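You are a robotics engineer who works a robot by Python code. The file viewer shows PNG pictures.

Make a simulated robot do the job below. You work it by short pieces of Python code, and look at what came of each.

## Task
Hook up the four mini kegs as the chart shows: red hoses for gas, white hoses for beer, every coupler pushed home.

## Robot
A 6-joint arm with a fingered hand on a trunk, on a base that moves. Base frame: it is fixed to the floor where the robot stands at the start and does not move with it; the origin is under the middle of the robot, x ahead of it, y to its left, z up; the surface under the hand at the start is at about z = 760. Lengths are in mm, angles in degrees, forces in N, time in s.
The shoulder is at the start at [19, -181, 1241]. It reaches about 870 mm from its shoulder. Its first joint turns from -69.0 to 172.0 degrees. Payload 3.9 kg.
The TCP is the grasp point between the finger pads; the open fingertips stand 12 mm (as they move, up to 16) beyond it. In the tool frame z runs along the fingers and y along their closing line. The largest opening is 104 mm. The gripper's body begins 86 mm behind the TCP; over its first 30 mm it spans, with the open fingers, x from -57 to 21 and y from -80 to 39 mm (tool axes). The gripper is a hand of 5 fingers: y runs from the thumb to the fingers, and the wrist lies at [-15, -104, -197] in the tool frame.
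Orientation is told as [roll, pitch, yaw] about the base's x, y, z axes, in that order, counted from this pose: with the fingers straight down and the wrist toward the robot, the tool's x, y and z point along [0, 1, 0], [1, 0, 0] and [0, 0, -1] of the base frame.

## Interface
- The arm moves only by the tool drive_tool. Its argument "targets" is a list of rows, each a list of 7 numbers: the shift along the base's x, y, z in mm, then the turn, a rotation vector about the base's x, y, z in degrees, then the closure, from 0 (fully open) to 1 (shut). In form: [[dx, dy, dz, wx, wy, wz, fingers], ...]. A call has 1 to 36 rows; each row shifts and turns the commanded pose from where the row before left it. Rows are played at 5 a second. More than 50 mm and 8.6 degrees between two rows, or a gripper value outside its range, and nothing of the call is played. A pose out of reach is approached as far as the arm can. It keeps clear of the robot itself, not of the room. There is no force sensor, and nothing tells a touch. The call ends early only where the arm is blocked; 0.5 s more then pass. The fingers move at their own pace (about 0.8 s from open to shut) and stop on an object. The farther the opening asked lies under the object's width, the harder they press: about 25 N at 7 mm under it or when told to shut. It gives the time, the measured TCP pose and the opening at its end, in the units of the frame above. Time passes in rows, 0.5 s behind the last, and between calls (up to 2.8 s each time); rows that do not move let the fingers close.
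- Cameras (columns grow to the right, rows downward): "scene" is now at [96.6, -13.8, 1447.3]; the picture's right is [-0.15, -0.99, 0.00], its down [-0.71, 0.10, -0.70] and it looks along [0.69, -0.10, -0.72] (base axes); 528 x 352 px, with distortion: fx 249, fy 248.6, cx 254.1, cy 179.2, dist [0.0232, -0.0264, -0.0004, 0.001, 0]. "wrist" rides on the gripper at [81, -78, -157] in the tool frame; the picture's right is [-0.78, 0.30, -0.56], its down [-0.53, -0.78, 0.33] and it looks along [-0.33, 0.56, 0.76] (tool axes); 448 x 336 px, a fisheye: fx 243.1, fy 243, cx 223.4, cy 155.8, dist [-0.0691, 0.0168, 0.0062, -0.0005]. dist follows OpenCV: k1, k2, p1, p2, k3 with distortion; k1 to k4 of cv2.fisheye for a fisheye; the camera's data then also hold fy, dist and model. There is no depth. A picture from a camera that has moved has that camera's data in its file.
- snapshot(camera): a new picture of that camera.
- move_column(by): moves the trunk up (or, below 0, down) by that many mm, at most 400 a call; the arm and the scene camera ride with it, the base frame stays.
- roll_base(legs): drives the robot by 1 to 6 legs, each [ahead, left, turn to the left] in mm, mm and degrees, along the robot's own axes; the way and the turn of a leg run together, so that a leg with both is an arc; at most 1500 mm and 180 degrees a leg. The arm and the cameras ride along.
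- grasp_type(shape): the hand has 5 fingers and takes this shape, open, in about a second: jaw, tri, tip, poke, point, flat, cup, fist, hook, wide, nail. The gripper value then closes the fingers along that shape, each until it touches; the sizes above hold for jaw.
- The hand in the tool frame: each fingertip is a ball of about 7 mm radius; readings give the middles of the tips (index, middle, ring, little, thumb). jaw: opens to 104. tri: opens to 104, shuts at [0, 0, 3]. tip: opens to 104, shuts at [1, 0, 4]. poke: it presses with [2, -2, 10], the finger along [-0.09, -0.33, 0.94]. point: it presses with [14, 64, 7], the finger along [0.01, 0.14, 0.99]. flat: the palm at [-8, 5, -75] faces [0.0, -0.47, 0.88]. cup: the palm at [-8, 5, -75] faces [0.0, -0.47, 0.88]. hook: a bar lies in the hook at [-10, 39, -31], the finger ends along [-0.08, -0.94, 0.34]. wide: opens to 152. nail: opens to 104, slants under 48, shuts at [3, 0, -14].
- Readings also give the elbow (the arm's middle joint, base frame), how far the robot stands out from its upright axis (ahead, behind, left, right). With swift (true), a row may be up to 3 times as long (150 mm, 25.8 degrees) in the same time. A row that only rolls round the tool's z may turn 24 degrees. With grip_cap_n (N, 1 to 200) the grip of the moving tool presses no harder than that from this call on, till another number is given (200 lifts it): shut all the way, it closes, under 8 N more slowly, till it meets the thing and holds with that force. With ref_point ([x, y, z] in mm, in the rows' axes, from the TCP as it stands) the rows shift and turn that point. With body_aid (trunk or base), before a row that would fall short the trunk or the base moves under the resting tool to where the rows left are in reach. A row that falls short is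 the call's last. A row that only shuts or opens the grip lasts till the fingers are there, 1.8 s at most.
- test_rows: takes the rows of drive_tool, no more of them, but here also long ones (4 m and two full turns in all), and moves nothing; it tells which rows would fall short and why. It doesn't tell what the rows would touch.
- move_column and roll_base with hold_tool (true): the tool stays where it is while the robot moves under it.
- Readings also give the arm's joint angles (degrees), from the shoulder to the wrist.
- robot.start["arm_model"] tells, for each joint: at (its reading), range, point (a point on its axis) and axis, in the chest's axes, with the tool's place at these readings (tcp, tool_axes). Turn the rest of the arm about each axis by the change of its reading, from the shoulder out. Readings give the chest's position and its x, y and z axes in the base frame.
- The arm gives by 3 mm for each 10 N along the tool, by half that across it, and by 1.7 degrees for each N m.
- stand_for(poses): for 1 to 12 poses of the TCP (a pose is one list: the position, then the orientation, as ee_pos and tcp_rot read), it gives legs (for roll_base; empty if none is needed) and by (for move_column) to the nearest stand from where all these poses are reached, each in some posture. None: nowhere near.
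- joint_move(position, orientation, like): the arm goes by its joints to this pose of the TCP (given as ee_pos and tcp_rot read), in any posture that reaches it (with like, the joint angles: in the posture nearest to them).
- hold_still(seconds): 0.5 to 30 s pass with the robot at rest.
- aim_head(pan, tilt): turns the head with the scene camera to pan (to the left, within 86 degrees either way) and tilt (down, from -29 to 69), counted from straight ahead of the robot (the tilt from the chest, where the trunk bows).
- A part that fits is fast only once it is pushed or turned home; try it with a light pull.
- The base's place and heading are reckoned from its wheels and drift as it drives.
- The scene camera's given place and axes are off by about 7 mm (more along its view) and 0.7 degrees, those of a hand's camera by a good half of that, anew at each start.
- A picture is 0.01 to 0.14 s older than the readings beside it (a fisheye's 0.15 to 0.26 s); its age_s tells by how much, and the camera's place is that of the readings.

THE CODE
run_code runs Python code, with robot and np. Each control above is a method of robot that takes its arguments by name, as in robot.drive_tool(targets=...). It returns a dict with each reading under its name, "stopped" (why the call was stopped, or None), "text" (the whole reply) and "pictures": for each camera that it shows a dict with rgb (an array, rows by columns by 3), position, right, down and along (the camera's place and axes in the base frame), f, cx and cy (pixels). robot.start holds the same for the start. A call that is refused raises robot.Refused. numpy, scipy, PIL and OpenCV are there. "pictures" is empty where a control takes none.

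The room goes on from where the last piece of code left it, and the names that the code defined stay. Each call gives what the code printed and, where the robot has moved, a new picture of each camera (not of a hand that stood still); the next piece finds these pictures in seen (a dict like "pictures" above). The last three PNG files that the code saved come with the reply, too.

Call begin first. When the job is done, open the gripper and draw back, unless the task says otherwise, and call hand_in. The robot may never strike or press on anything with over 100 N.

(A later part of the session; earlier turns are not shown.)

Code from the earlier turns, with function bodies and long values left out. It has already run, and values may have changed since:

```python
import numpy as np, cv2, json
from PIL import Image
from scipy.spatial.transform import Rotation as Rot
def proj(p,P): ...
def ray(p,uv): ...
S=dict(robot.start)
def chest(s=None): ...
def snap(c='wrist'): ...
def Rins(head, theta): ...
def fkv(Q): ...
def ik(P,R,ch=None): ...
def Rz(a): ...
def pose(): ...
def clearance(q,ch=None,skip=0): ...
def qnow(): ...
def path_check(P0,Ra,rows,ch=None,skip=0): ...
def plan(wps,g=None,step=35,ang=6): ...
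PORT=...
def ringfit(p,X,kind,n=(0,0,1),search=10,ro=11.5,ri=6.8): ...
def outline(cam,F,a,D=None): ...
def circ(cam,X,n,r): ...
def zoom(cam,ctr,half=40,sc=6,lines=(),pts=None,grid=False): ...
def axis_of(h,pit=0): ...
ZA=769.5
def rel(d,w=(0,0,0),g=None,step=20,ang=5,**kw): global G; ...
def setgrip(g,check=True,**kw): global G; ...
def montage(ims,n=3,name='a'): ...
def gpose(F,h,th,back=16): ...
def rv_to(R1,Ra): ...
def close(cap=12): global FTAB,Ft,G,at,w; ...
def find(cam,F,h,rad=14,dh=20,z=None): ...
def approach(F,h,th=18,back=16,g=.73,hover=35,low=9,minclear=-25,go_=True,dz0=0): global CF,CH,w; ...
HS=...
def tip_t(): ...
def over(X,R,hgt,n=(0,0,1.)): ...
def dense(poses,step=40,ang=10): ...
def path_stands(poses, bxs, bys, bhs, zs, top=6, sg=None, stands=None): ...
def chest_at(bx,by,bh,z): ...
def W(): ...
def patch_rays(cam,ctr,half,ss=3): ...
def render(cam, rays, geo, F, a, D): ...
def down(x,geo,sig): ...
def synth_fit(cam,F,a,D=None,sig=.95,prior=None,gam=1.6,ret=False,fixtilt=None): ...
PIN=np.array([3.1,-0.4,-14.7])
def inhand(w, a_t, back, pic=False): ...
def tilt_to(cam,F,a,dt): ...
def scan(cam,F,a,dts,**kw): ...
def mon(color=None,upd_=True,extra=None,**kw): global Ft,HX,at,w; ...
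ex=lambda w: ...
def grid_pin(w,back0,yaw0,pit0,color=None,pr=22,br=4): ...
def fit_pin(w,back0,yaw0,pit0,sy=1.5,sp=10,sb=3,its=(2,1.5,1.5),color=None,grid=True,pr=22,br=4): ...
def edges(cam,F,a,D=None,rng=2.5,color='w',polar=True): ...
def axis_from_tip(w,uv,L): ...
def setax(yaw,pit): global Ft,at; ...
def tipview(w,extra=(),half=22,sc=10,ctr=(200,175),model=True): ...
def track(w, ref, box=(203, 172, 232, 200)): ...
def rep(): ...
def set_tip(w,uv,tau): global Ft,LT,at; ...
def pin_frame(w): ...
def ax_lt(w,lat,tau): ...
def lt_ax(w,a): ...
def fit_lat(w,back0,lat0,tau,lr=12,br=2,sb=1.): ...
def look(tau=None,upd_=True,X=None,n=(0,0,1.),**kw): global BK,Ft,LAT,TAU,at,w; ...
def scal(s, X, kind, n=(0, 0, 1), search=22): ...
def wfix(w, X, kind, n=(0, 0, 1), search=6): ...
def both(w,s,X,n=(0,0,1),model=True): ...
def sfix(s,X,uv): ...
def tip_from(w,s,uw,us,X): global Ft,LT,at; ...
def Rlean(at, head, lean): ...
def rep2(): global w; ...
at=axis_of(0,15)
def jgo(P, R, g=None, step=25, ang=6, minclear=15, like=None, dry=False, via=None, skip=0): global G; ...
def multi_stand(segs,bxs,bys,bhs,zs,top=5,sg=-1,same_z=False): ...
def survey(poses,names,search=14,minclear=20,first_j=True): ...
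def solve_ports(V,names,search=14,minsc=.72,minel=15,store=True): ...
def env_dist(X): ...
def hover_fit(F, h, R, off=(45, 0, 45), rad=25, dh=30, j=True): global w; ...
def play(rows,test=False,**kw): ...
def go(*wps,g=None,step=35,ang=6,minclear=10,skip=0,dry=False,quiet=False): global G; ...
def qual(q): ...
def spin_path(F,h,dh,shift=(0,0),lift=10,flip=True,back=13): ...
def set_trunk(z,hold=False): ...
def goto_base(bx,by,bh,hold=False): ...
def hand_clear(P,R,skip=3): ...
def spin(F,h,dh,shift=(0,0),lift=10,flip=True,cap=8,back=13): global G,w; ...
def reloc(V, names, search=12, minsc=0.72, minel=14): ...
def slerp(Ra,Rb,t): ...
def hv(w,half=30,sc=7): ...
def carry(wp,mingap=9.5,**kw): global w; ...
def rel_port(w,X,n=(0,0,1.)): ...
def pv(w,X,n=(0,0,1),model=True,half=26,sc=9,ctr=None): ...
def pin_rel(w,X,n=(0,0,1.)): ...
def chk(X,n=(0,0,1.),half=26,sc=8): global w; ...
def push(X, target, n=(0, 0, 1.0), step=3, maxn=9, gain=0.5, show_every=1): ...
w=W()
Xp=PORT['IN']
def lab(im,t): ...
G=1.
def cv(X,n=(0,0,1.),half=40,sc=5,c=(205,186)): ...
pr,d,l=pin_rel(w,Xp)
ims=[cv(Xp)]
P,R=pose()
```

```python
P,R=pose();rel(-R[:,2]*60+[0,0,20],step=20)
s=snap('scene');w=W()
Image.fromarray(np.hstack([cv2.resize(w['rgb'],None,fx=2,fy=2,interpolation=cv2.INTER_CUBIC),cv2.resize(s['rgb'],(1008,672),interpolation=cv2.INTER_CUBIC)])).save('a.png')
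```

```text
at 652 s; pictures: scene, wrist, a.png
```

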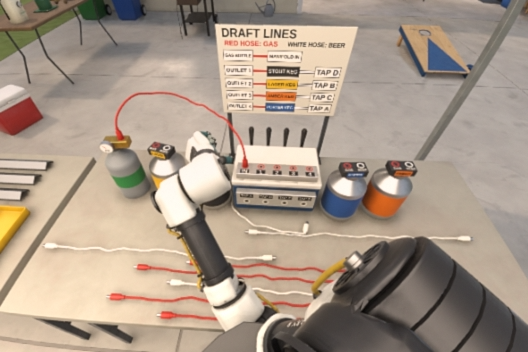

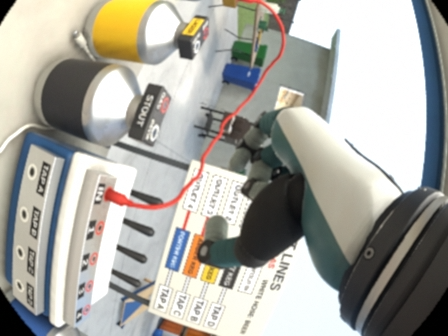

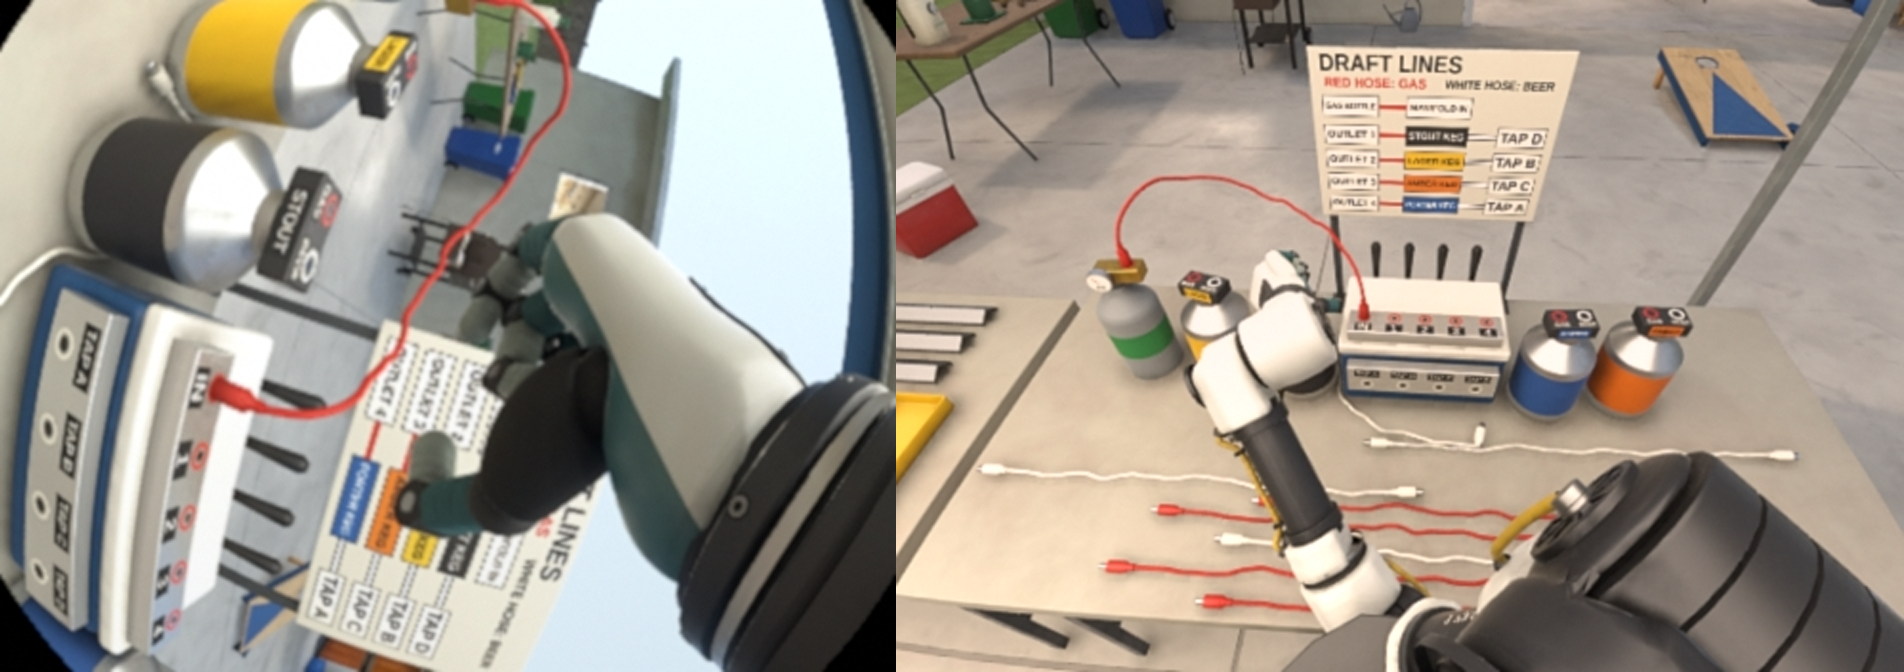

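```python
import time
def ins_pose(X,psi,th=30,hgt=45):
    R=Rins(psi,th);return np.array(X)+[0,0,hgt]-R@PIN,R
F=np.array([587,-668,ZA]);h=-85
Pg,Rg=gpose(F,h,15)
segs=[[(Pg+[0,0,60],Rg),(Pg,Rg)],[ins_pose(PORT['o1'],20,30,90),ins_pose(PORT['o1'],20,30,10)]]
t=time.time();r=multi_stand(segs,[60,120,180],[-700,-600,-500,-400,-300],[45,60,75,90,105],[1160,1250,1340],top=8);print(time.time()-t)
```

```text
23 (60, -600, 75) [(23, 1340, [-29, 63, 0, 82, 93, -89, -121]), (26, 1250, [20, 59, 0, 77, 52, -35, -67])]
22 (60, -400, 60) [(22, 1340, [-30, 63, 0, 76, 84, -92, -140]), (27, 1340, [8, 58, 0, 79, 77, -28, -93])]
22 (180, -500, 60) [(22, 1340, [-37, 58, 0, 106, 80, -90, -112]), (36, 1250, [11, 48, 0, 108, 35, -46, -53])]
21 (180, -300, 45) [(21, 1340, [-41, 65, 0, 94, 78, -87, -136]), (28, 1340, [-5, 54, 0, 106, 60, -28, -78])]
19 (180, -600, 75) [(19, 1340, [-47, 67, 0, 109, 92, -72, -103]), (21, 1340, [1, 48, 0, 93, 18, -30, -38])]
19 (120, -600, 75) [(19, 1340, [-40, 67, 0, 97, 96, -78, -112]), (23, 1250, [6, 63, 0, 92, 36, -32, -41])]
19 (180, -700, 75) [(19, 1340, [-21, 47, 0, 102, 78, -99, -97]), (41, 1160, [38, 42, 0, 95, 26, -62, -55])]
19 (120, -500, 60) [(19, 1340, [-27, 57, 0, 94, 79, -97, -120]), (36, 1250, [19, 48, 0, 96, 45, -45, -66])]
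1.74049973487854
at 652 s; pictures: none, as the robot has not moved
```

```python
goto_base(180,-500,60)
set_trunk(1280)
def view_pose(X,psi,th=45,up=75,back=40):
    R=Rins(psi,th);return np.array(X)+[0,0,up]-axis_of(psi)*back-R@PIN,R
ps=[view_pose(PORT['o2'],p) for p in (-15,10,35)]
for p in ps: print(path_check(*pose(),plan([p])))
```

```text
base [179.7, -498.1, 60.0] None []
trunk 1278.8 None []
{'ok': True, 'margin': 23, 'clear': (67, 'box', 0), 'dq': 9, 'q': [13, 31, 0, 111, 2, -74, -23]}
{'ok': True, 'margin': 21, 'clear': (67, 'box', 2), 'dq': 16, 'q': [-8, 65, 0, 115, 32, -44, -20]}
{'ok': False, 'at': array([ 809., -299., 1021.]), 'q': array([-20.,  81.,   0., 122.,  59., -25., -40.]), 'e': np.float64(88.43586861894117)}
at 658 s; pictures: scene, wrist
```

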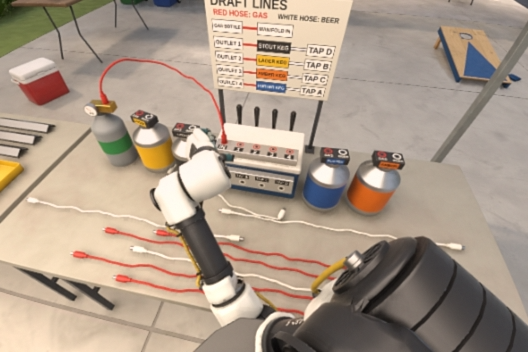

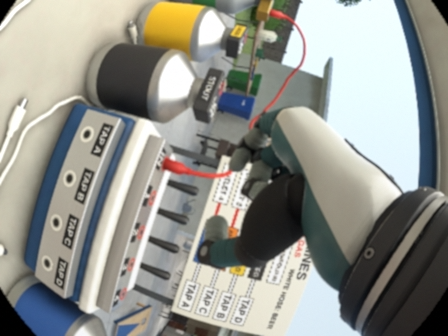

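```python
def try_views(cands,minclear=25):
    V=[]
    for p in cands:
        rows=plan([p]);pc=path_check(*pose(),rows)
        if pc['ok'] and pc['clear'][0]>=minclear and pc['margin']>=5 and robot.test_rows(targets=[[float(x) for x in r] for r in rows[:36]])['text'].startswith('every'):
            go(p,quiet=True);V.append(W())
        else: print('skip view',pc)
    return V
V=try_views([view_pose(PORT['o2'],-20,42),view_pose(PORT['o2'],0,42,75,60),view_pose(PORT['o2'],20,33,100,60)])
man=['o1','o2','o3','o4']
x=reloc(V,man+['stoutG','stoutB'])
pts=solve_ports(V,man,store=False)
montage([zoom(v,proj(v,PORT['o2'])[0],90,2.5 and 3,[circ(v,PORT[k],(0,0,1),11.5) for k in man]) for v in V],3)
```

```text
skip view {'ok': False, 'at': array([ 816., -312., 1035.]), 'q': array([-31.,  86.,   0., 116.,  -5., -23.,  24.]), 'e': np.float64(40.10686798796629)}
reloc [ 0.92  4.74 -0.65 -0.43] n 9 rms 0.28 ['o1', 'o2', 'o3', 'o4', 'stoutB']
o1 [ 854.9 -241.9  946.9] moved [-1.  -0.1  0.3] n 2 rms 0.22
o2 [ 861.5 -295.4  946.7] moved [ 0.2  0.1 -0.2] n 2 rms 0.22
o3 [ 866.6 -349.1  947.3] moved [-0.  -0.1  0.1] n 2 rms 0.22
o4 [ 872.5 -402.8  947.5] moved [ 0.2 -0.1  0.1] n 2 rms 0.22
at 662 s; pictures: scene, wrist, a.png
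```

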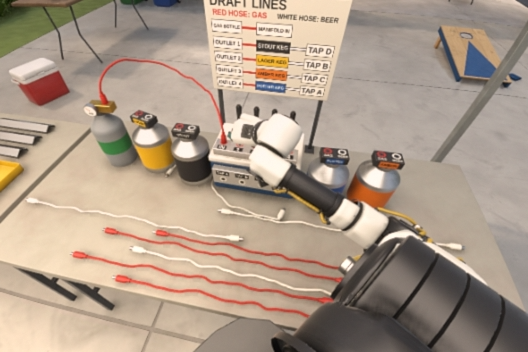

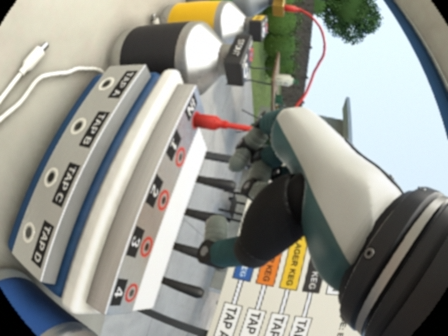

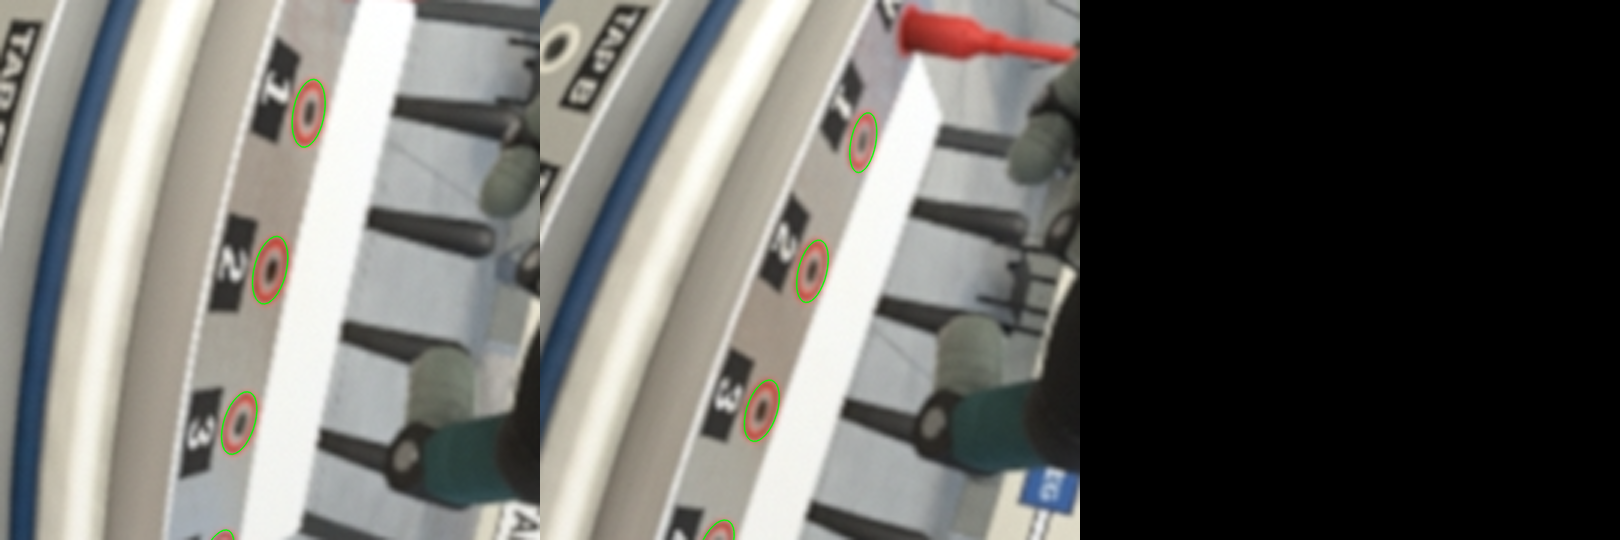

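```python
P,R=pose();rel([-90,0,30],step=30)
set_trunk(1340)
F=np.array([586,-655,ZA]);h=-85
Pg,Rg=gpose(F,h,15)
jgo(Pg+[0,0,70],Rg,dry=True)
up=Pg+[0,0,70]
wps=[(Pg,Rg),(Pg+[0,10,80],Rg),(np.array([640,-540,960]),slerp(Rg,Rins(85,30),.5)),(np.array([700,-440,1020]),Rins(70,30)),(np.array([770,-330,1030]),Rins(35,30)),ins_pose(PORT['o1'],20,30,60)]
for z in (1250,1300,1340): path_stands(wps,0,0,0,0,sg=-1,stands=[(180,-498,60,z)])
```

```text
trunk 1340.8 None []
jgo 21 [-38, 61, 0, 108, 82, -88, -110] (66, 'table', 0) qual 15.0 [[705, -348, 981], [672, -435, 885], [629, -541, 832]]
all fail at [ 584. -637.  781.] 0 22
all fail at [ 584. -630.  834.] 2 22
all fail at [ 607. -594.  884.] 4 22
at 665 s; pictures: scene, wrist
```

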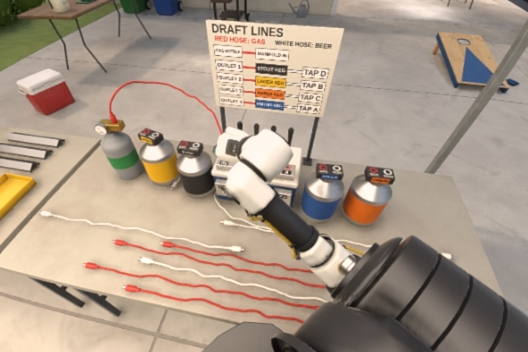

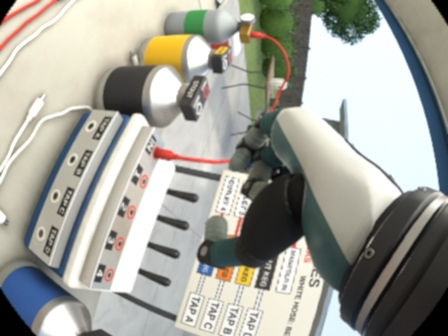

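```python
jgo(Pg+[0,0,70],Rg,step=35,ang=7)
w=W();F,h,rms,wm=find(w,F,h,25,20);print(F,h,rms,wm)
montage([zoom(w,proj(w,F)[0],45,6,outline(w,F,axis_of(h)))],1)
def jpath(P0,R0,P1,R1,n=6,q0=None):
    q0=qnow() if q0 is None else q0
    qa=min([q for q in ik(P0,R0) if q[5]<0],key=lambda q:np.abs(q-q0).sum());qb=min([q for q in ik(P1,R1) if q[5]<0],key=lambda q:np.abs(q-qa).sum())
    Q=qa+(qb-qa)*np.linspace(0,1,n+1)[1:,None];c,C=chest();p,r,_,_=fkv(Q);p=c+p@C.T;r=C@r
    for a,b,q in zip(p,r,Q): print(a.round(),'x',b[:,0].round(2),'z',b[:,2].round(2),q.round().astype(int).tolist(),clearance(q),qual(q).round())
    return list(zip(p,r))
Pg,Rg=gpose(F,h,15)
wps=jpath(Pg+[0,0,50],Rg,*ins_pose(PORT['o1']+[-60,-20,0],20,30,70))
```

```text
jgo 17 [-38, 61, 0, 108, 82, -88, -110] (66, 'table', 0) qual 15.0 [[705, -348, 981], [672, -435, 885], [629, -541, 832]]
  err [0.4 0.2 1.1]
[ 595.99088069 -658.93131162  769.5       ] -84.5851045503865 0.2556753002554843 1.0
[ 638. -579.  793.] x [-0.12 -0.98  0.15] z [ 0.23 -0.17 -0.96] [-28, 52, 0, 104, 68, -84, -104] (34, 'table', 0) [33.]
[ 683. -510.  800.] x [-0.31 -0.95 -0.05] z [ 0.4  -0.08 -0.91] [-23, 49, 0, 105, 58, -74, -94] (36, 'table', 3) [35.]
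[ 726. -439.  827.] x [-0.44 -0.85 -0.3 ] z [ 0.55  0.01 -0.84] [-18, 45, 0, 106, 49, -65, -84] (54, 'panel', 5) [38.]
[ 764. -371.  872.] x [-0.51 -0.67 -0.54] z [ 0.66  0.1  -0.74] [-13, 42, 0, 106, 40, -55, -74] (28, 'box', 5) [41.]
[ 792. -309.  935.] x [-0.51 -0.44 -0.74] z [ 0.75  0.2  -0.63] [-9, 39, 0, 107, 31, -46, -64] (13, 'box', 2) [42.]
[ 809. -257. 1012.] x [-0.47 -0.17 -0.87] z [ 0.81  0.3  -0.5 ] [-4, 36, 0, 108, 21, -36, -54] (64, 'box', 2) [36.]
at 670 s; pictures: scene, wrist, a.png
```

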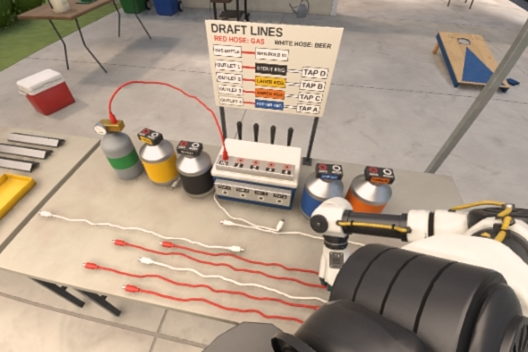

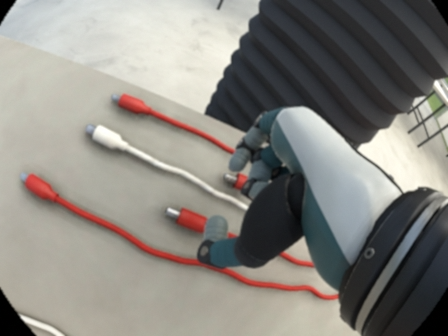

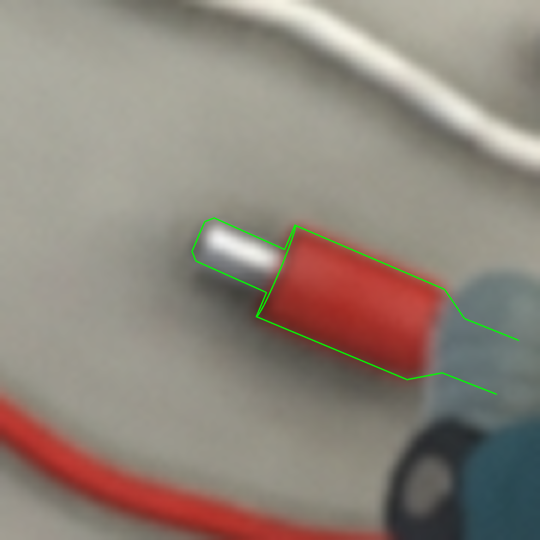

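```python
ims,ok=approach(F,h,th=15,back=17)
print(ok)
if ok: ims.append(close(14))
montage(ims,4)
Pg=pose()[0]
WP=[(Pg+[0,10,40],pose()[1]),(np.array([620,-570,860]),wps[0][1]),(np.array([650,-500,900]),wps[1][1]),(np.array([680,-440,940]),wps[2][1]),(np.array([710,-380,975]),wps[3][1]),(np.array([750,-320,1000]),wps[4][1]),wps[5]]
go(*WP,dry=True,skip=3)
```

```text
go 2 {'ok': True, 'margin': 19, 'clear': (34, 'table', 2), 'dq': 7, 'q': [-30, 50, 0, 100, 73, -96, -116]}
  fit [ 596.2 -658.9  769.5] -83.5 0.16 0.81 [ 592.8 -644.2  789.9]
  fit [ 594.8 -659.1  769.5] -83.0 0.14 0.66 [ 592.  -642.8  762.3]
  down [ 594.6 -658.8  769.5] -83.2 0.19 rest [-1.3  0.  -1.9] [ 0.1  0.2 -0.2]
True
  closed [19.4 -1.6 -9.7] [ 0.96  -0.108  0.259] 0.23 [[5.5, 11.4, -14.0], [2.4, -14.2, -16.3]] 11.0
go 23 {'ok': False, 'at': array([ 628., -553.,  870.]), 'q': array([-55.,  98.,   0., 121.,  90., -41., -84.]), 'e': np.float64(9.323152153519208)}
    would fall short: row 7, 8, 9, 10, 11, 12, 13, 14, 15, 16, 17, 18, 19, 20, 21 (row 7: the arm can't take that pose from this posture; short by 16.0 mm and 3.0 degrees; another posture of the arm reach
at 679 s; pictures: scene, wrist, a.png
```

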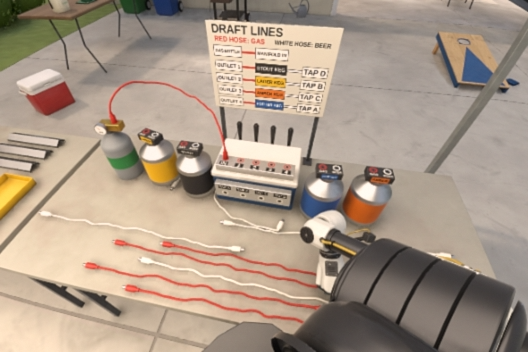

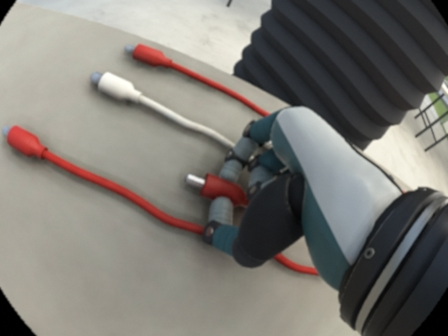

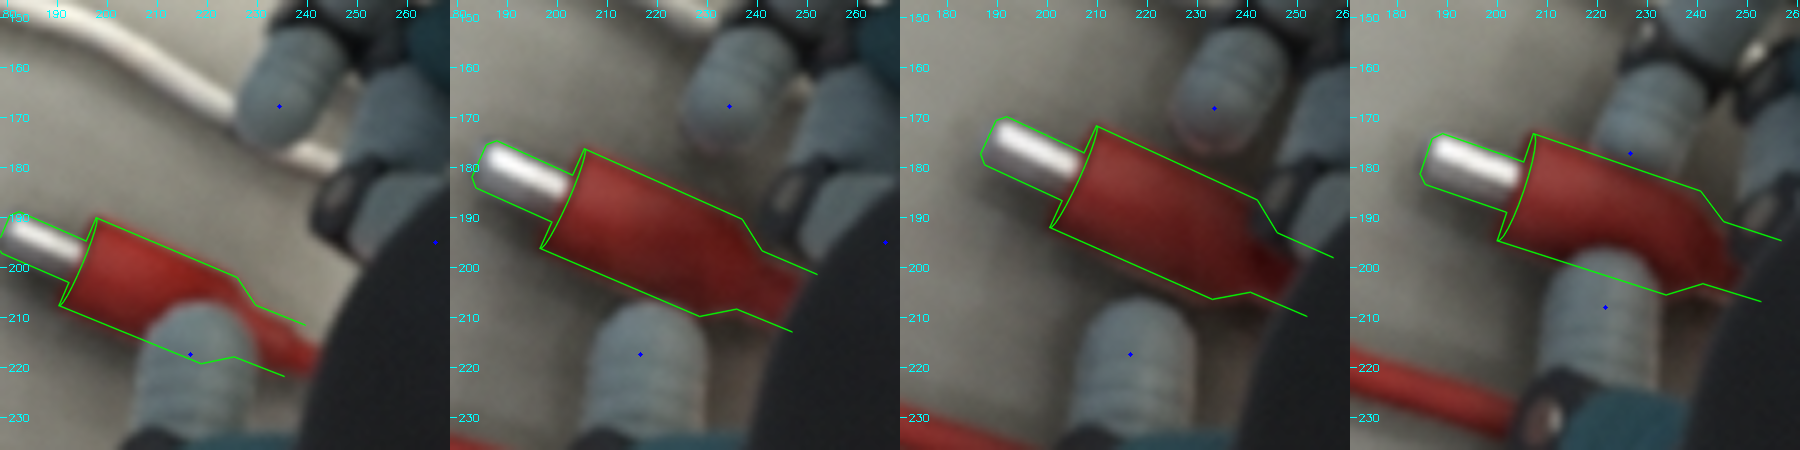

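```python
from scipy.optimize import minimize
HSC=np.array([c for c,r in HS],float);HSR=np.array([r for c,r in HS],float)
def clear_v(Q):
    c,C=chest();p,r,pts,_=fkv(Q);p=c+p@C.T;r=C@r;pts=c+pts@C.T
    X=[p[:,None]+np.einsum('nij,kj->nki',r,HSC)];Rr=list(HSR)
    for a,b,rr in [(1,2,60),(2,3,58),(3,4,48)]:
        for t in np.linspace(0,1,4): X.append((pts[:,a]*(1-t)+pts[:,b]*t)[:,None]);Rr.append(rr)
    X=np.concatenate(X,1);D=np.min(list(env_dist(X.reshape(-1,3)).values()),0).reshape(X.shape[:2])-np.array(Rr)
    return D.min(1),p,r
def bez(P1,R1,n=7,wantc=45,wantq=22,cost=None,q1=None,verbose=True):
    q0=qnow()
    if q1 is None:
        qs=[q for q in ik(P1,R1) if np.sign(q[5])==np.sign(q0[5])];assert qs,'no ik'
        q1=min(qs,key=lambda q:np.abs(q-q0).sum())
    t=np.linspace(0,1,25)[:,None];m=np.array([1,1,0,1,1,1,1.])
    def path(x,t=t): return q0+(q1-q0)*t+3*t*(1-t)**2*x[:7]*m+3*t*t*(1-t)*x[7:]*m
    c0=clear_v(np.array([q0,q1]))[0];want=np.minimum(wantc,np.minimum(c0[0]+t[:,0]*300,c0[1]+(1-t[:,0])*200))
    def f(x):
        Q=path(x);cl,p,r=clear_v(Q);ql=qual(Q)
        L=np.linalg.norm(np.diff(p,axis=0),axis=1);A=np.degrees(Rot.from_matrix(r[1:]@r[:-1].transpose(0,2,1)).magnitude())
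        return (np.maximum(want-cl,0)**2).sum()*.05+(np.maximum(wantq-ql,0)**2).sum()*.3+(L**2).sum()*.002+(A**2).sum()*.02+(x**2).sum()*.002+(cost(p,r) if cost else 0)
    o=minimize(f,np.zeros(14),method='L-BFGS-B',options={'maxiter':60,'eps':.05})
    cl,p,r=clear_v(path(o.x));print('bez clear',cl[2:].min().round(),'qual',qual(path(o.x)).min().round())
    Q=path(o.x,np.linspace(0,1,n+1)[1:,None]);cl,p,r=clear_v(Q)
    if verbose:
        for a,b,q,c in zip(p,r,Q,cl): print('  ',a.round(),'x',b[:,0].round(2),'z',b[:,2].round(2),q.round().astype(int).tolist(),c.round(),qual(q).round())
    wp=list(zip(p,r));wp[-1]=(np.array(P1,float),R1);return wp
WP=bez(*ins_pose(PORT['o1']+[-30,-10,0],20,30,75))
go(*WP,dry=True,skip=3)
```

```text
bez clear 26.0 qual 20.0
   [ 644. -564.  800.] x [ 0.01 -0.99  0.17] z [ 0.22 -0.17 -0.96] [-22, 47, 0, 102, 64, -95, -111] 42.0 [25.]
   [ 676. -492.  840.] x [-0.11 -0.99  0.02] z [ 0.37 -0.06 -0.93] [-18, 50, 0, 109, 61, -88, -100] 78.0 [32.]
   [ 703. -425.  877.] x [-0.24 -0.95 -0.19] z [ 0.49  0.05 -0.87] [-15, 50, 0, 113, 56, -80, -90] 78.0 [35.]
   [ 731. -365.  914.] x [-0.35 -0.84 -0.41] z [ 0.59  0.15 -0.79] [-11, 48, 0, 115, 50, -71, -81] 54.0 [34.]
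   [ 764. -314.  952.] x [-0.43 -0.65 -0.62] z [ 0.68  0.22 -0.7 ] [-7, 45, 0, 113, 43, -60, -74] 45.0 [36.]
   [ 801. -275.  988.] x [-0.47 -0.42 -0.78] z [ 0.75  0.27 -0.6 ] [-3, 41, 0, 109, 35, -49, -66] 49.0 [40.]
   [ 839. -247. 1017.] x [-0.47 -0.17 -0.87] z [ 0.81  0.3  -0.5 ] [2, 37, 0, 103, 27, -36, -60] 66.0 [36.]
go 21 {'ok': True, 'margin': 17, 'clear': (20, 'table', 3), 'dq': 4, 'q': [2, 37, 0, 103, 27, -36, -60]}
    every row is in reach
at 679 s; pictures: scene, wrist
```

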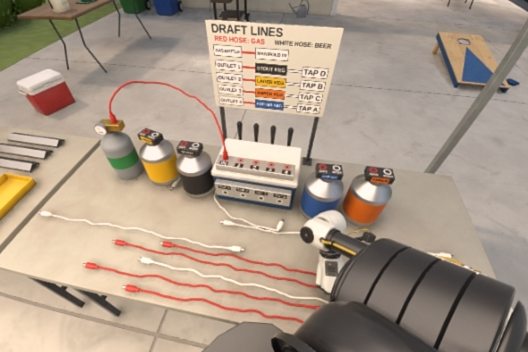

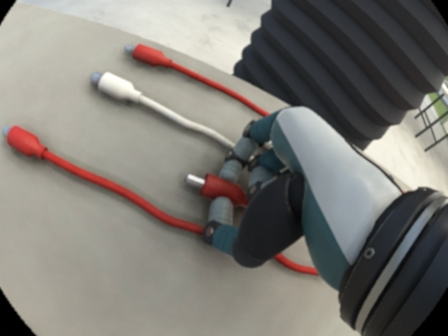

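```python
rel([0,0,22],step=10)
ims=carry(WP[:4]);montage(ims,4)
```

```text
[ 644. -565.  799.] 10.6 [[5.0, 11.6, -13.1], [2.7, -13.9, -14.8]]
[ 676. -491.  840.] 10.6 [[5.0, 11.6, -13.1], [2.7, -13.9, -14.8]]
[ 703. -426.  877.] 10.6 [[5.0, 11.6, -13.1], [2.7, -13.9, -14.8]]
[ 731. -365.  914.] 10.5 [[5.0, 11.6, -13.1], [2.7, -13.9, -14.8]]
at 688 s; pictures: scene, wrist, a.png
```

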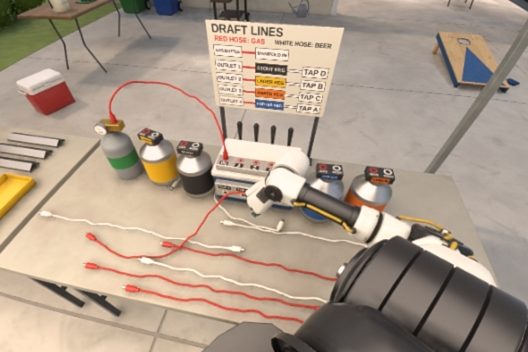

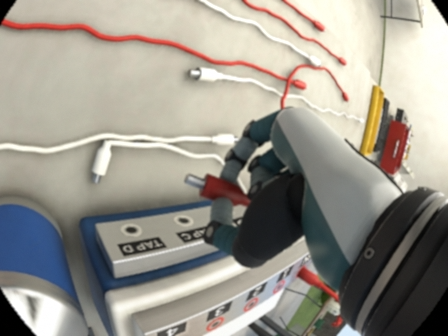

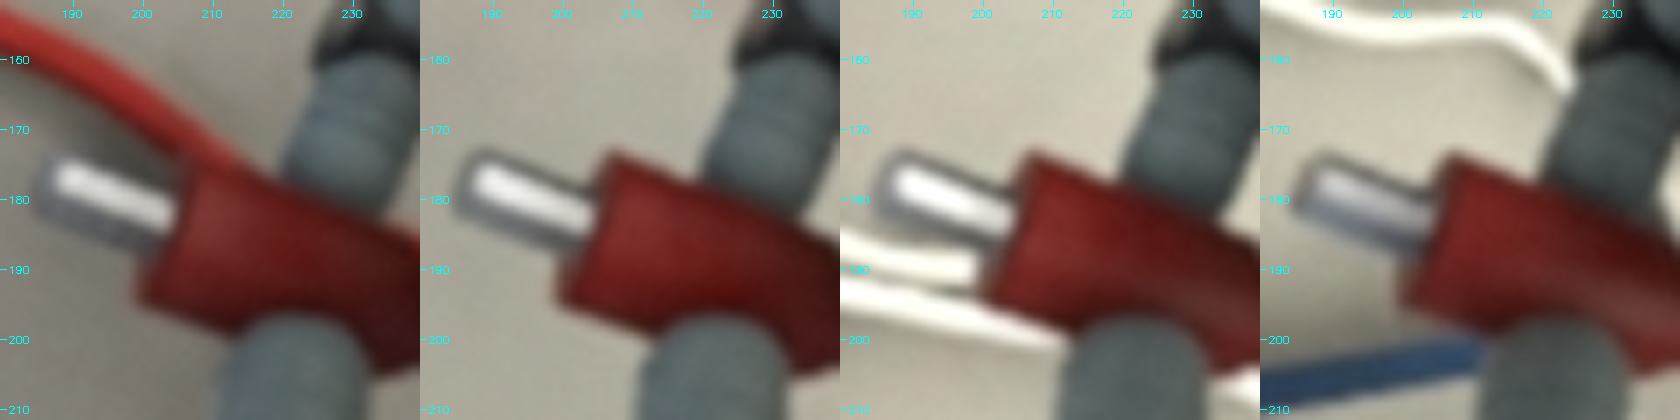

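```python
ims=carry(WP[4:]);montage(ims,3)
```

```text
[ 763. -313.  953.] 10.5 [[5.0, 11.6, -13.1], [2.0, -13.8, -15.0]]
[ 802. -275.  986.] 10.5 [[5.0, 11.6, -13.1], [2.0, -13.8, -15.0]]
[ 837. -246. 1017.] 10.5 [[5.0, 11.6, -13.1], [3.5, -14.4, -15.5]]
at 695 s; pictures: scene, wrist, a.png
```

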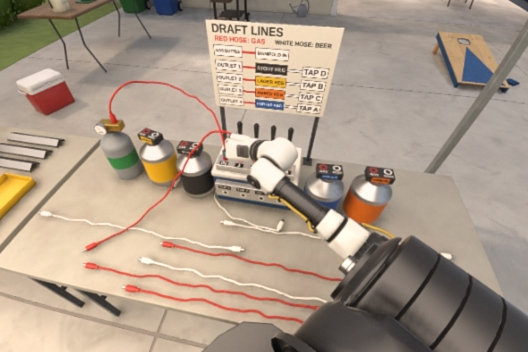

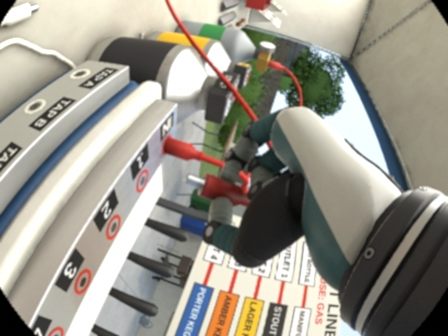

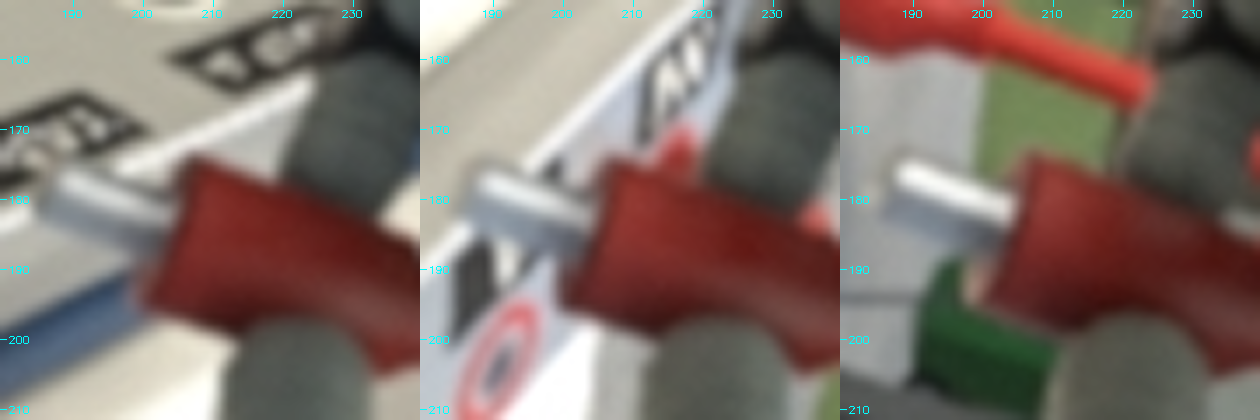

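```python
def Rfor(psi,lean=10,n=(0,0,1.)):
    # hand heading psi; coupler leans 'lean' deg with its tip toward the wrist
    pit=np.degrees(np.arcsin(at[2]));yaw=np.degrees(np.arctan2(at[1],at[0]))
    return Rins(psi,pit+lean)@Rz(-yaw)
def aim(X,R,hgt,along=-2.,left=0.,n=(0,0,1.),kind='r',its=3,tol=.8,fix=True):
    # servo the tip to a place relative to the port
    global w,DX
    n=np.array(n,float)
    for i in range(its+1):
        w=W()
        if fix:
            w2=wfix(w,X,kind,n);DX=w2['P']-w['P']
        w=dict(w);w['P']=w['P']+DX;w['position']=w['position']+DX
        hd=R[:,2]-n*(R[:,2]@n);hd/=np.linalg.norm(hd);lf=np.cross(n,hd)
        T=w['P']+w['R']@tip_t();e=X+n*hgt+hd*along+lf*left-T
        print('   tip err fwd %.1f left %.1f up %.1f'%(e@hd,e@lf,e@n))
        if i==its or (np.hypot(e@hd,e@lf)<tol and abs(e@n)<2): break
        rel(e,rv_to(R,w['R']) if i==0 else (0,0,0),step=8)
    return pv(w,X,n,sc=8)
DX=np.zeros(3)
Xp=PORT['o1'];R=Rfor(20,11)
go((over(Xp,R,22),R),step=12,ang=3,skip=3,minclear=0)
im=aim(Xp,R,11)
rel_port(w,Xp);montage([im],1)
```

```text
go 4 {'ok': True, 'margin': 44, 'clear': (43, 'box', 5), 'dq': 3, 'q': [6, 33, 0, 91, 28, -24, -64]}
   wrist ring [157.5 168.1] 0.72 [ 1.3 -1.5 -0.4]
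   tip err fwd -3.3 left 0.7 up -10.2
   wrist ring [170.3 174.2] 0.57 [ 0.9 -1.1 -0.2]
   tip err fwd 0.6 left -0.9 up -0.5
   wrist ring [170.4 173.4] 0.61 [ 1.  -1.1 -0.2]
   tip err fwd 0.5 left -0.4 up -0.6
tip: along -2.1 left 1.3 height 11.6 | lean along -10 left 4 | pinch along 2.6 left -1.5 height 42.7
at 699 s; pictures: scene, wrist, a.png
```

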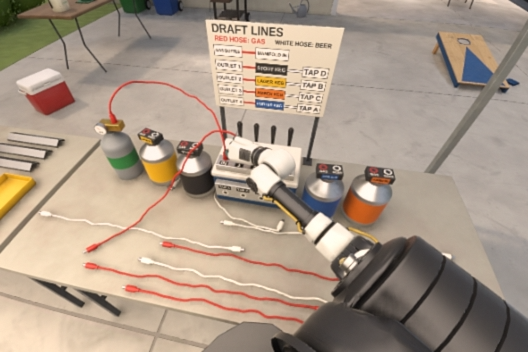

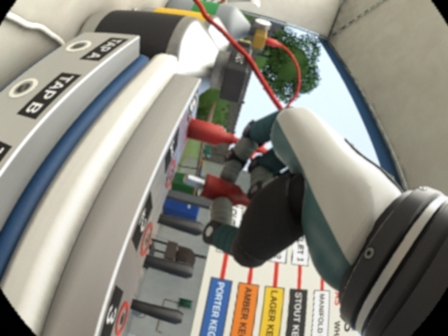

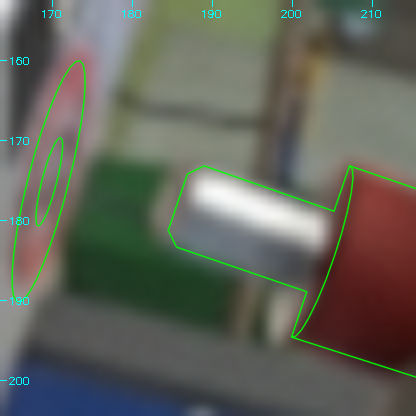

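```python
def wfix(w,X,kind,n=(0,0,1),search=6,minsc=.5):
    uv,sc,Wp=ringfit(w,X,kind,n,search);d=ray(w,uv)[0];e=X-w['position'];e-=d*(e@d)
    print('   wrist ring',uv.round(1),round(sc,2),e.round(1))
    w=dict(w)
    if sc>minsc: w['position']=w['position']+e;w['P']=w['P']+e
    return w
def st(X,n=(0,0,1.),half=30,sc=7,c=(203,182)):
    # state of tip and pinch in the hand's heading frame, with the ring correction DX
    global w,PR,HD,LF
    n=np.array(n,float);w=dict(W());w['P']=w['P']+DX;w['position']=w['position']+DX
    HD=w['R'][:,2]-n*(w['R'][:,2]@n);HD/=np.linalg.norm(HD);LF=np.cross(n,HD);B=np.array([HD,LF,n])
    PR=B@(w['P']+w['R']@PIN-X);T=B@(w['P']+w['R']@tip_t()-X)
    print('pinch fwd,left,up',PR.round(1),'| model tip',T.round(1),'gap',S['finger_gap'],'idx',S['fingertips'][0],'th',S['fingertips'][4])
    return zoom(w,c,half,sc,(),None,True)
DX=np.array([1,-1.1,-.2])
ims=[st(Xp)]
for dz in (11,4,4):
    rel([0,0,-dz],step=4);ims.append(st(Xp))
montage(ims,4)
```

```text
pinch fwd,left,up [ 3.5 -1.8 42.6] | model tip [-1.9 -1.  11.5] gap 10.4 idx [5.0, 11.6, -13.1] th [3.5, -14.4, -15.5]
pinch fwd,left,up [ 4.4 -2.5 31.5] | model tip [-1.  -1.7  0.4] gap 10.4 idx [5.0, 11.6, -13.1] th [3.5, -14.4, -15.5]
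pinch fwd,left,up [ 4.6 -1.7 28.7] | model tip [-0.9 -0.9 -2.4] gap 10.4 idx [5.0, 11.6, -13.1] th [3.5, -14.4, -15.5]
pinch fwd,left,up [ 4.3 -0.9 26.4] | model tip [-1.1  0.  -4.7] gap 10.5 idx [5.0, 11.6, -13.1] th [1.9, -14.2, -14.9]
at 703 s; pictures: scene, wrist, a.png
```

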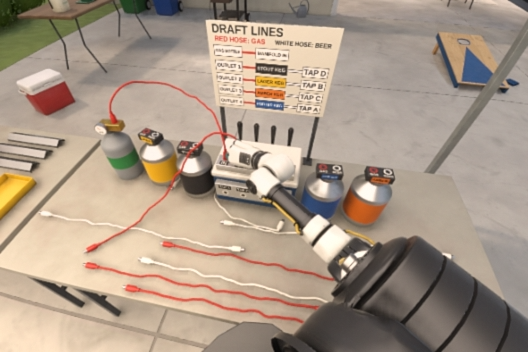

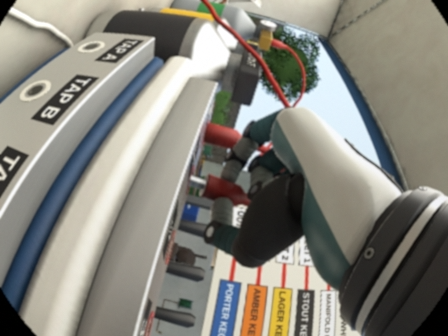

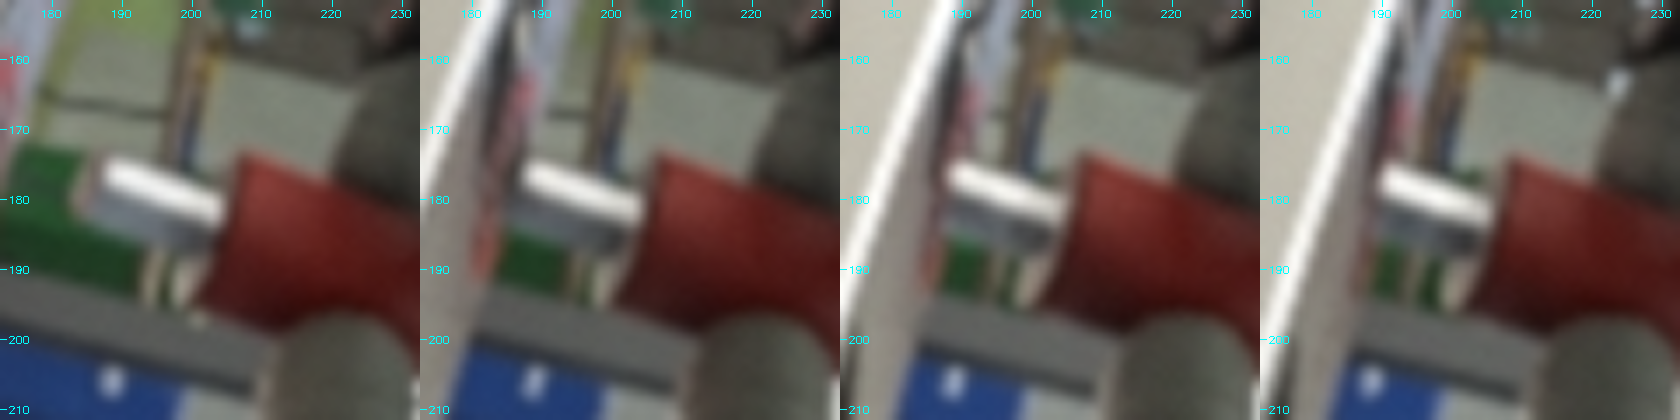

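```python
ims=[]
rel(-HD*4+LF*1+[0,0,-1],step=3);ims.append(st(Xp))
for i in range(2):
    c=np.clip(-(PR[:2]-[.5,0])*.6,-1.5,1.5)
    rel(HD*c[0]+LF*c[1]+[0,0,-4],step=4);ims.append(st(Xp))
montage(ims,4)
```

```text
pinch fwd,left,up [ 1.1 -0.5 25.5] | model tip [-4.2  0.3 -5.6] gap 10.4 idx [5.0, 11.6, -13.1] th [1.9, -14.2, -14.9]
pinch fwd,left,up [-0.  -0.7 23.2] | model tip [-5.3  0.2 -7.9] gap 10.4 idx [5.0, 11.6, -13.1] th [1.9, -14.2, -14.9]
pinch fwd,left,up [-0.2  0.6 21.8] | model tip [-5.3  1.4 -9.4] gap 10.5 idx [5.0, 11.6, -13.1] th [0.8, -14.5, -16.4]
at 707 s; pictures: scene, wrist, a.png
```

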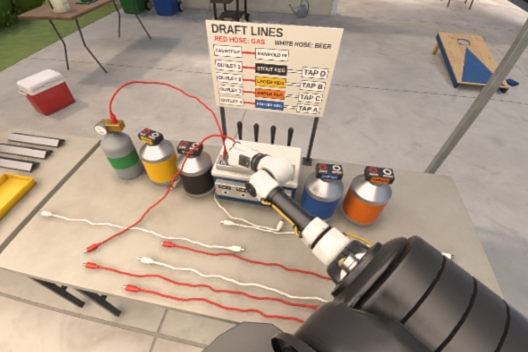

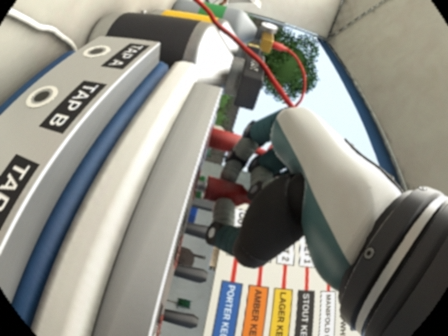

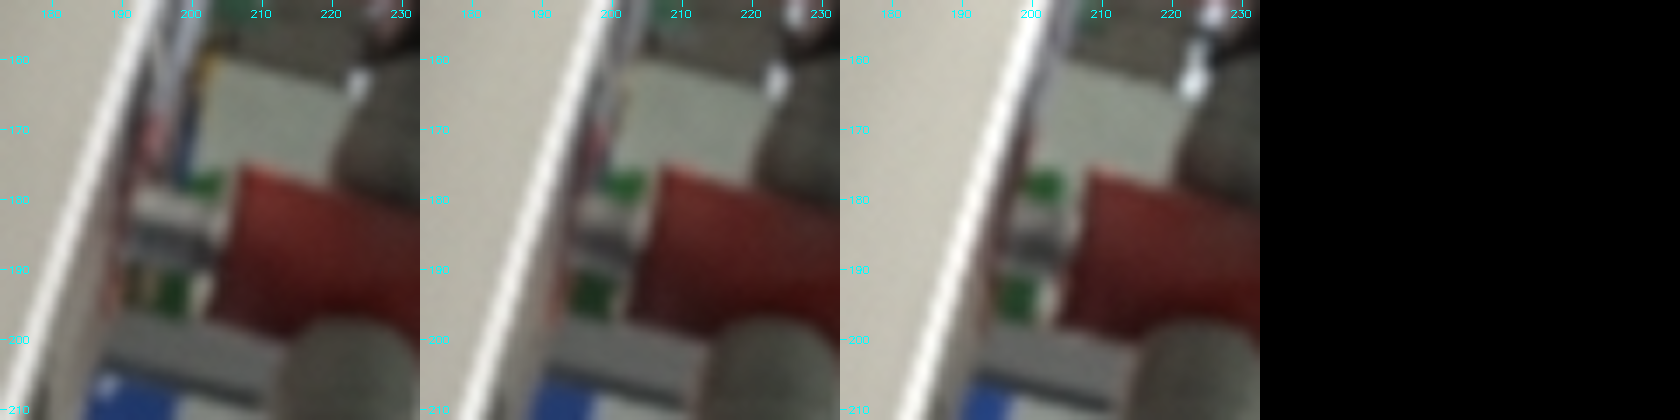

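```python
def wiggle(n=(0,0,1.),r=2.5,down=3,turns=1,c=(0,0)):
    n=np.array(n,float);k=8*turns
    pts=[np.zeros(3)]+[(HD*np.cos(a)+LF*np.sin(a))*r+(HD*c[0]+LF*c[1]-n*down)*min(1,(i+1)/4) for i,a in enumerate(np.arange(k+1)*np.pi/4)]+[HD*c[0]+LF*c[1]-n*down]
    play([list(b-a)+[0,0,0,G] for a,b in zip(pts[:-1],pts[1:])])
ims=[]
wiggle(down=2);ims.append(st(Xp))
wiggle(down=3);ims.append(st(Xp))
montage(ims,4)
```

```text
pinch fwd,left,up [-0.5 -0.6 15. ] | model tip [ -5.8   0.2 -16.1] gap 10.4 idx [6.0, 11.6, -13.9] th [1.7, -13.8, -16.5]
pinch fwd,left,up [ 0.1 -1.3 13.2] | model tip [ -5.1  -0.6 -17.9] gap 10.5 idx [6.0, 11.6, -13.9] th [2.3, -12.8, -15.8]
at 713 s; pictures: scene, wrist, a.png
```

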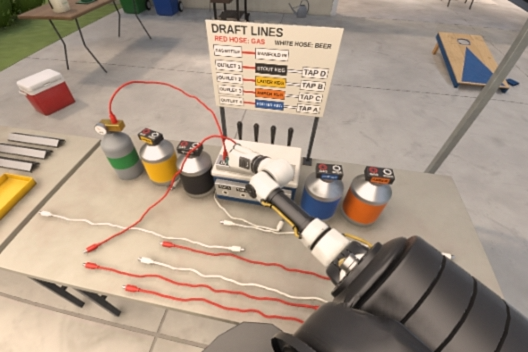

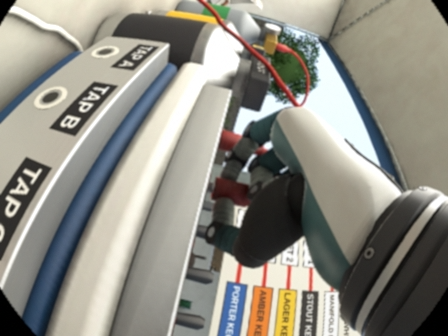

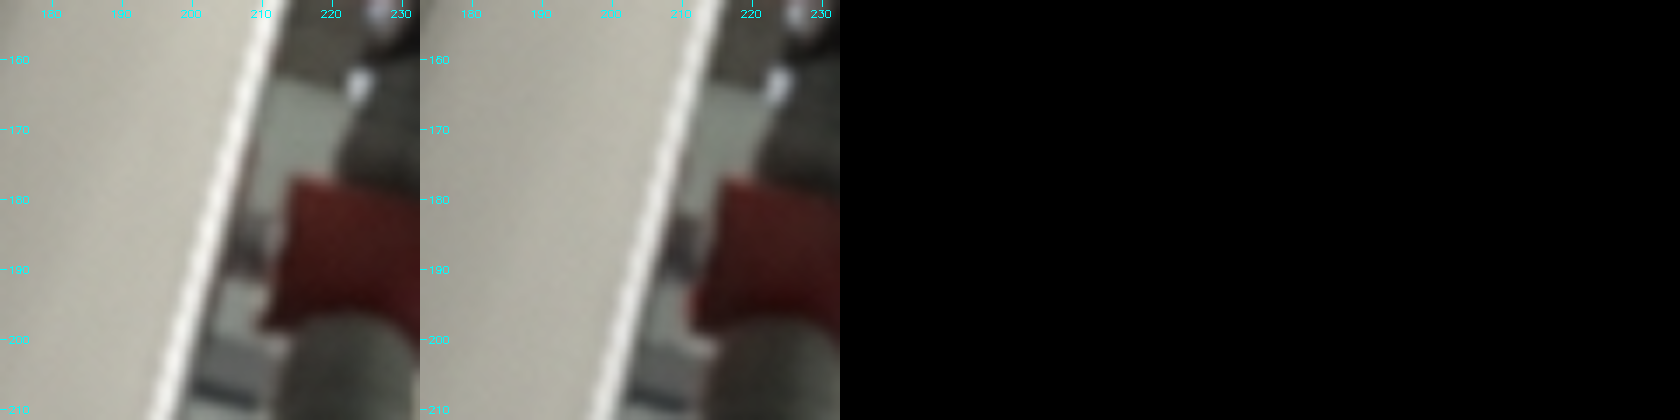

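```python
def pin_to(X,tgt,n=(0,0,1.),its=3,tol=1.):
    n=np.array(n,float)
    for i in range(its):
        im=st(X,n,36,6,(210,186));e=np.array(tgt,float)-PR
        if np.abs(e).max()<tol: return im
        rel(HD*e[0]+LF*e[1]+n*e[2],step=7)
    return st(X,n,36,6,(210,186))
def neck(X,gap=4.5,n=(0,0,1.),relieve=4,g=.75,cap=16):
    global G
    n=np.array(n,float);rel(n*relieve,step=5);setgrip(g)
    ims=[pin_to(X,(1,0,gap+33.5),n,tol=1.3)]
    return ims
def neck_close(X,n=(0,0,1.),cap=16):
    global G
    play([[0,0,0,0,0,0,g] for g in (0.8,0.88,0.95,1,1)],grip_cap_n=cap);G=1.
    return st(X,n,36,6,(210,186))
ims=neck(Xp)
montage(ims,2)
```

```text
pinch fwd,left,up [-3.9 -0.7 14.4] | model tip [ -9.2   0.2 -16.8] gap 27.0 idx [2.5, 21.3, -14.4] th [1.8, -21.6, -14.5]
pinch fwd,left,up [ 4.9  0.4 36.6] | model tip [-0.4  1.2  5.5] gap 26.9 idx [2.5, 21.3, -14.4] th [1.8, -21.6, -14.5]
pinch fwd,left,up [ 2.   0.9 37.2] | model tip [-3.3  1.6  6.1] gap 26.9 idx [2.5, 21.3, -14.4] th [1.8, -21.6, -14.5]
at 719 s; pictures: scene, wrist, a.png
```

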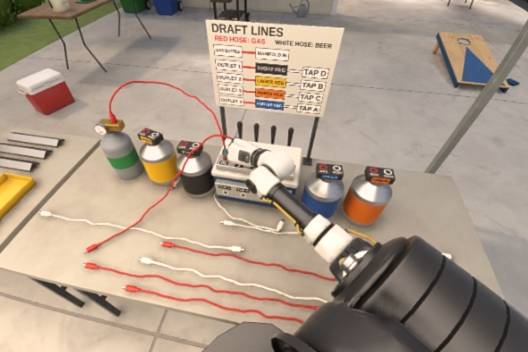

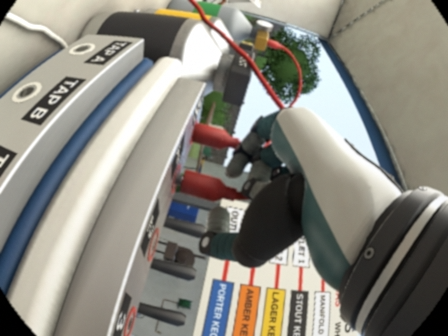

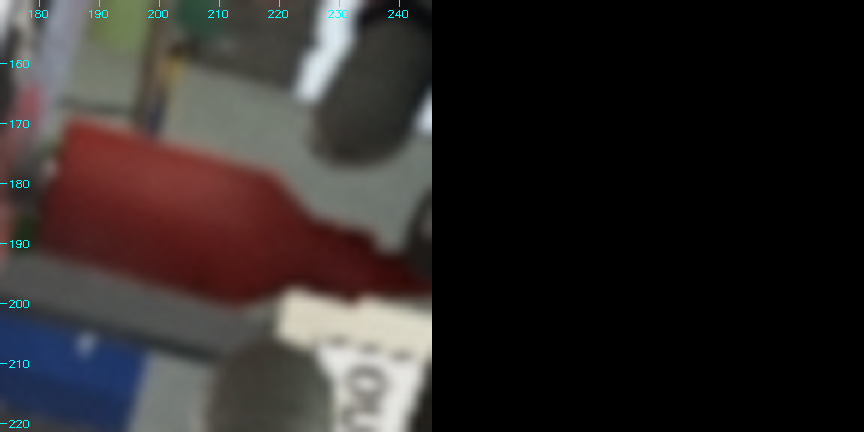

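```python
def st2(X,n=(0,0,1.)): return st(X,n,36,6,(203,184))
ims=[neck_close(Xp)];h0=PR[2]
rel([0,0,-12],step=4);ims.append(st2(Xp))
if h0-PR[2]<6.5:
    wiggle(r=2,down=2,c=np.clip(-PR[:2]*.6,-2,2));ims.append(st2(Xp))
montage(ims,3)
```

```text
pinch fwd,left,up [ 1.6  0.1 37.6] | model tip [-3.7  0.8  6.5] gap 8.6 idx [3.0, 11.3, -14.6] th [1.6, -13.5, -15.0]
pinch fwd,left,up [ 1.1  1.  34.8] | model tip [-4.   1.9  3.6] gap 9.1 idx [3.0, 11.3, -14.6] th [-0.4, -12.6, -14.7]
pinch fwd,left,up [ 0.5 -0.4 30.1] | model tip [-4.7  0.5 -1.1] gap 9.1 idx [3.3, 11.0, -14.0] th [-0.1, -12.0, -15.3]
at 725 s; pictures: scene, wrist, a.png
```

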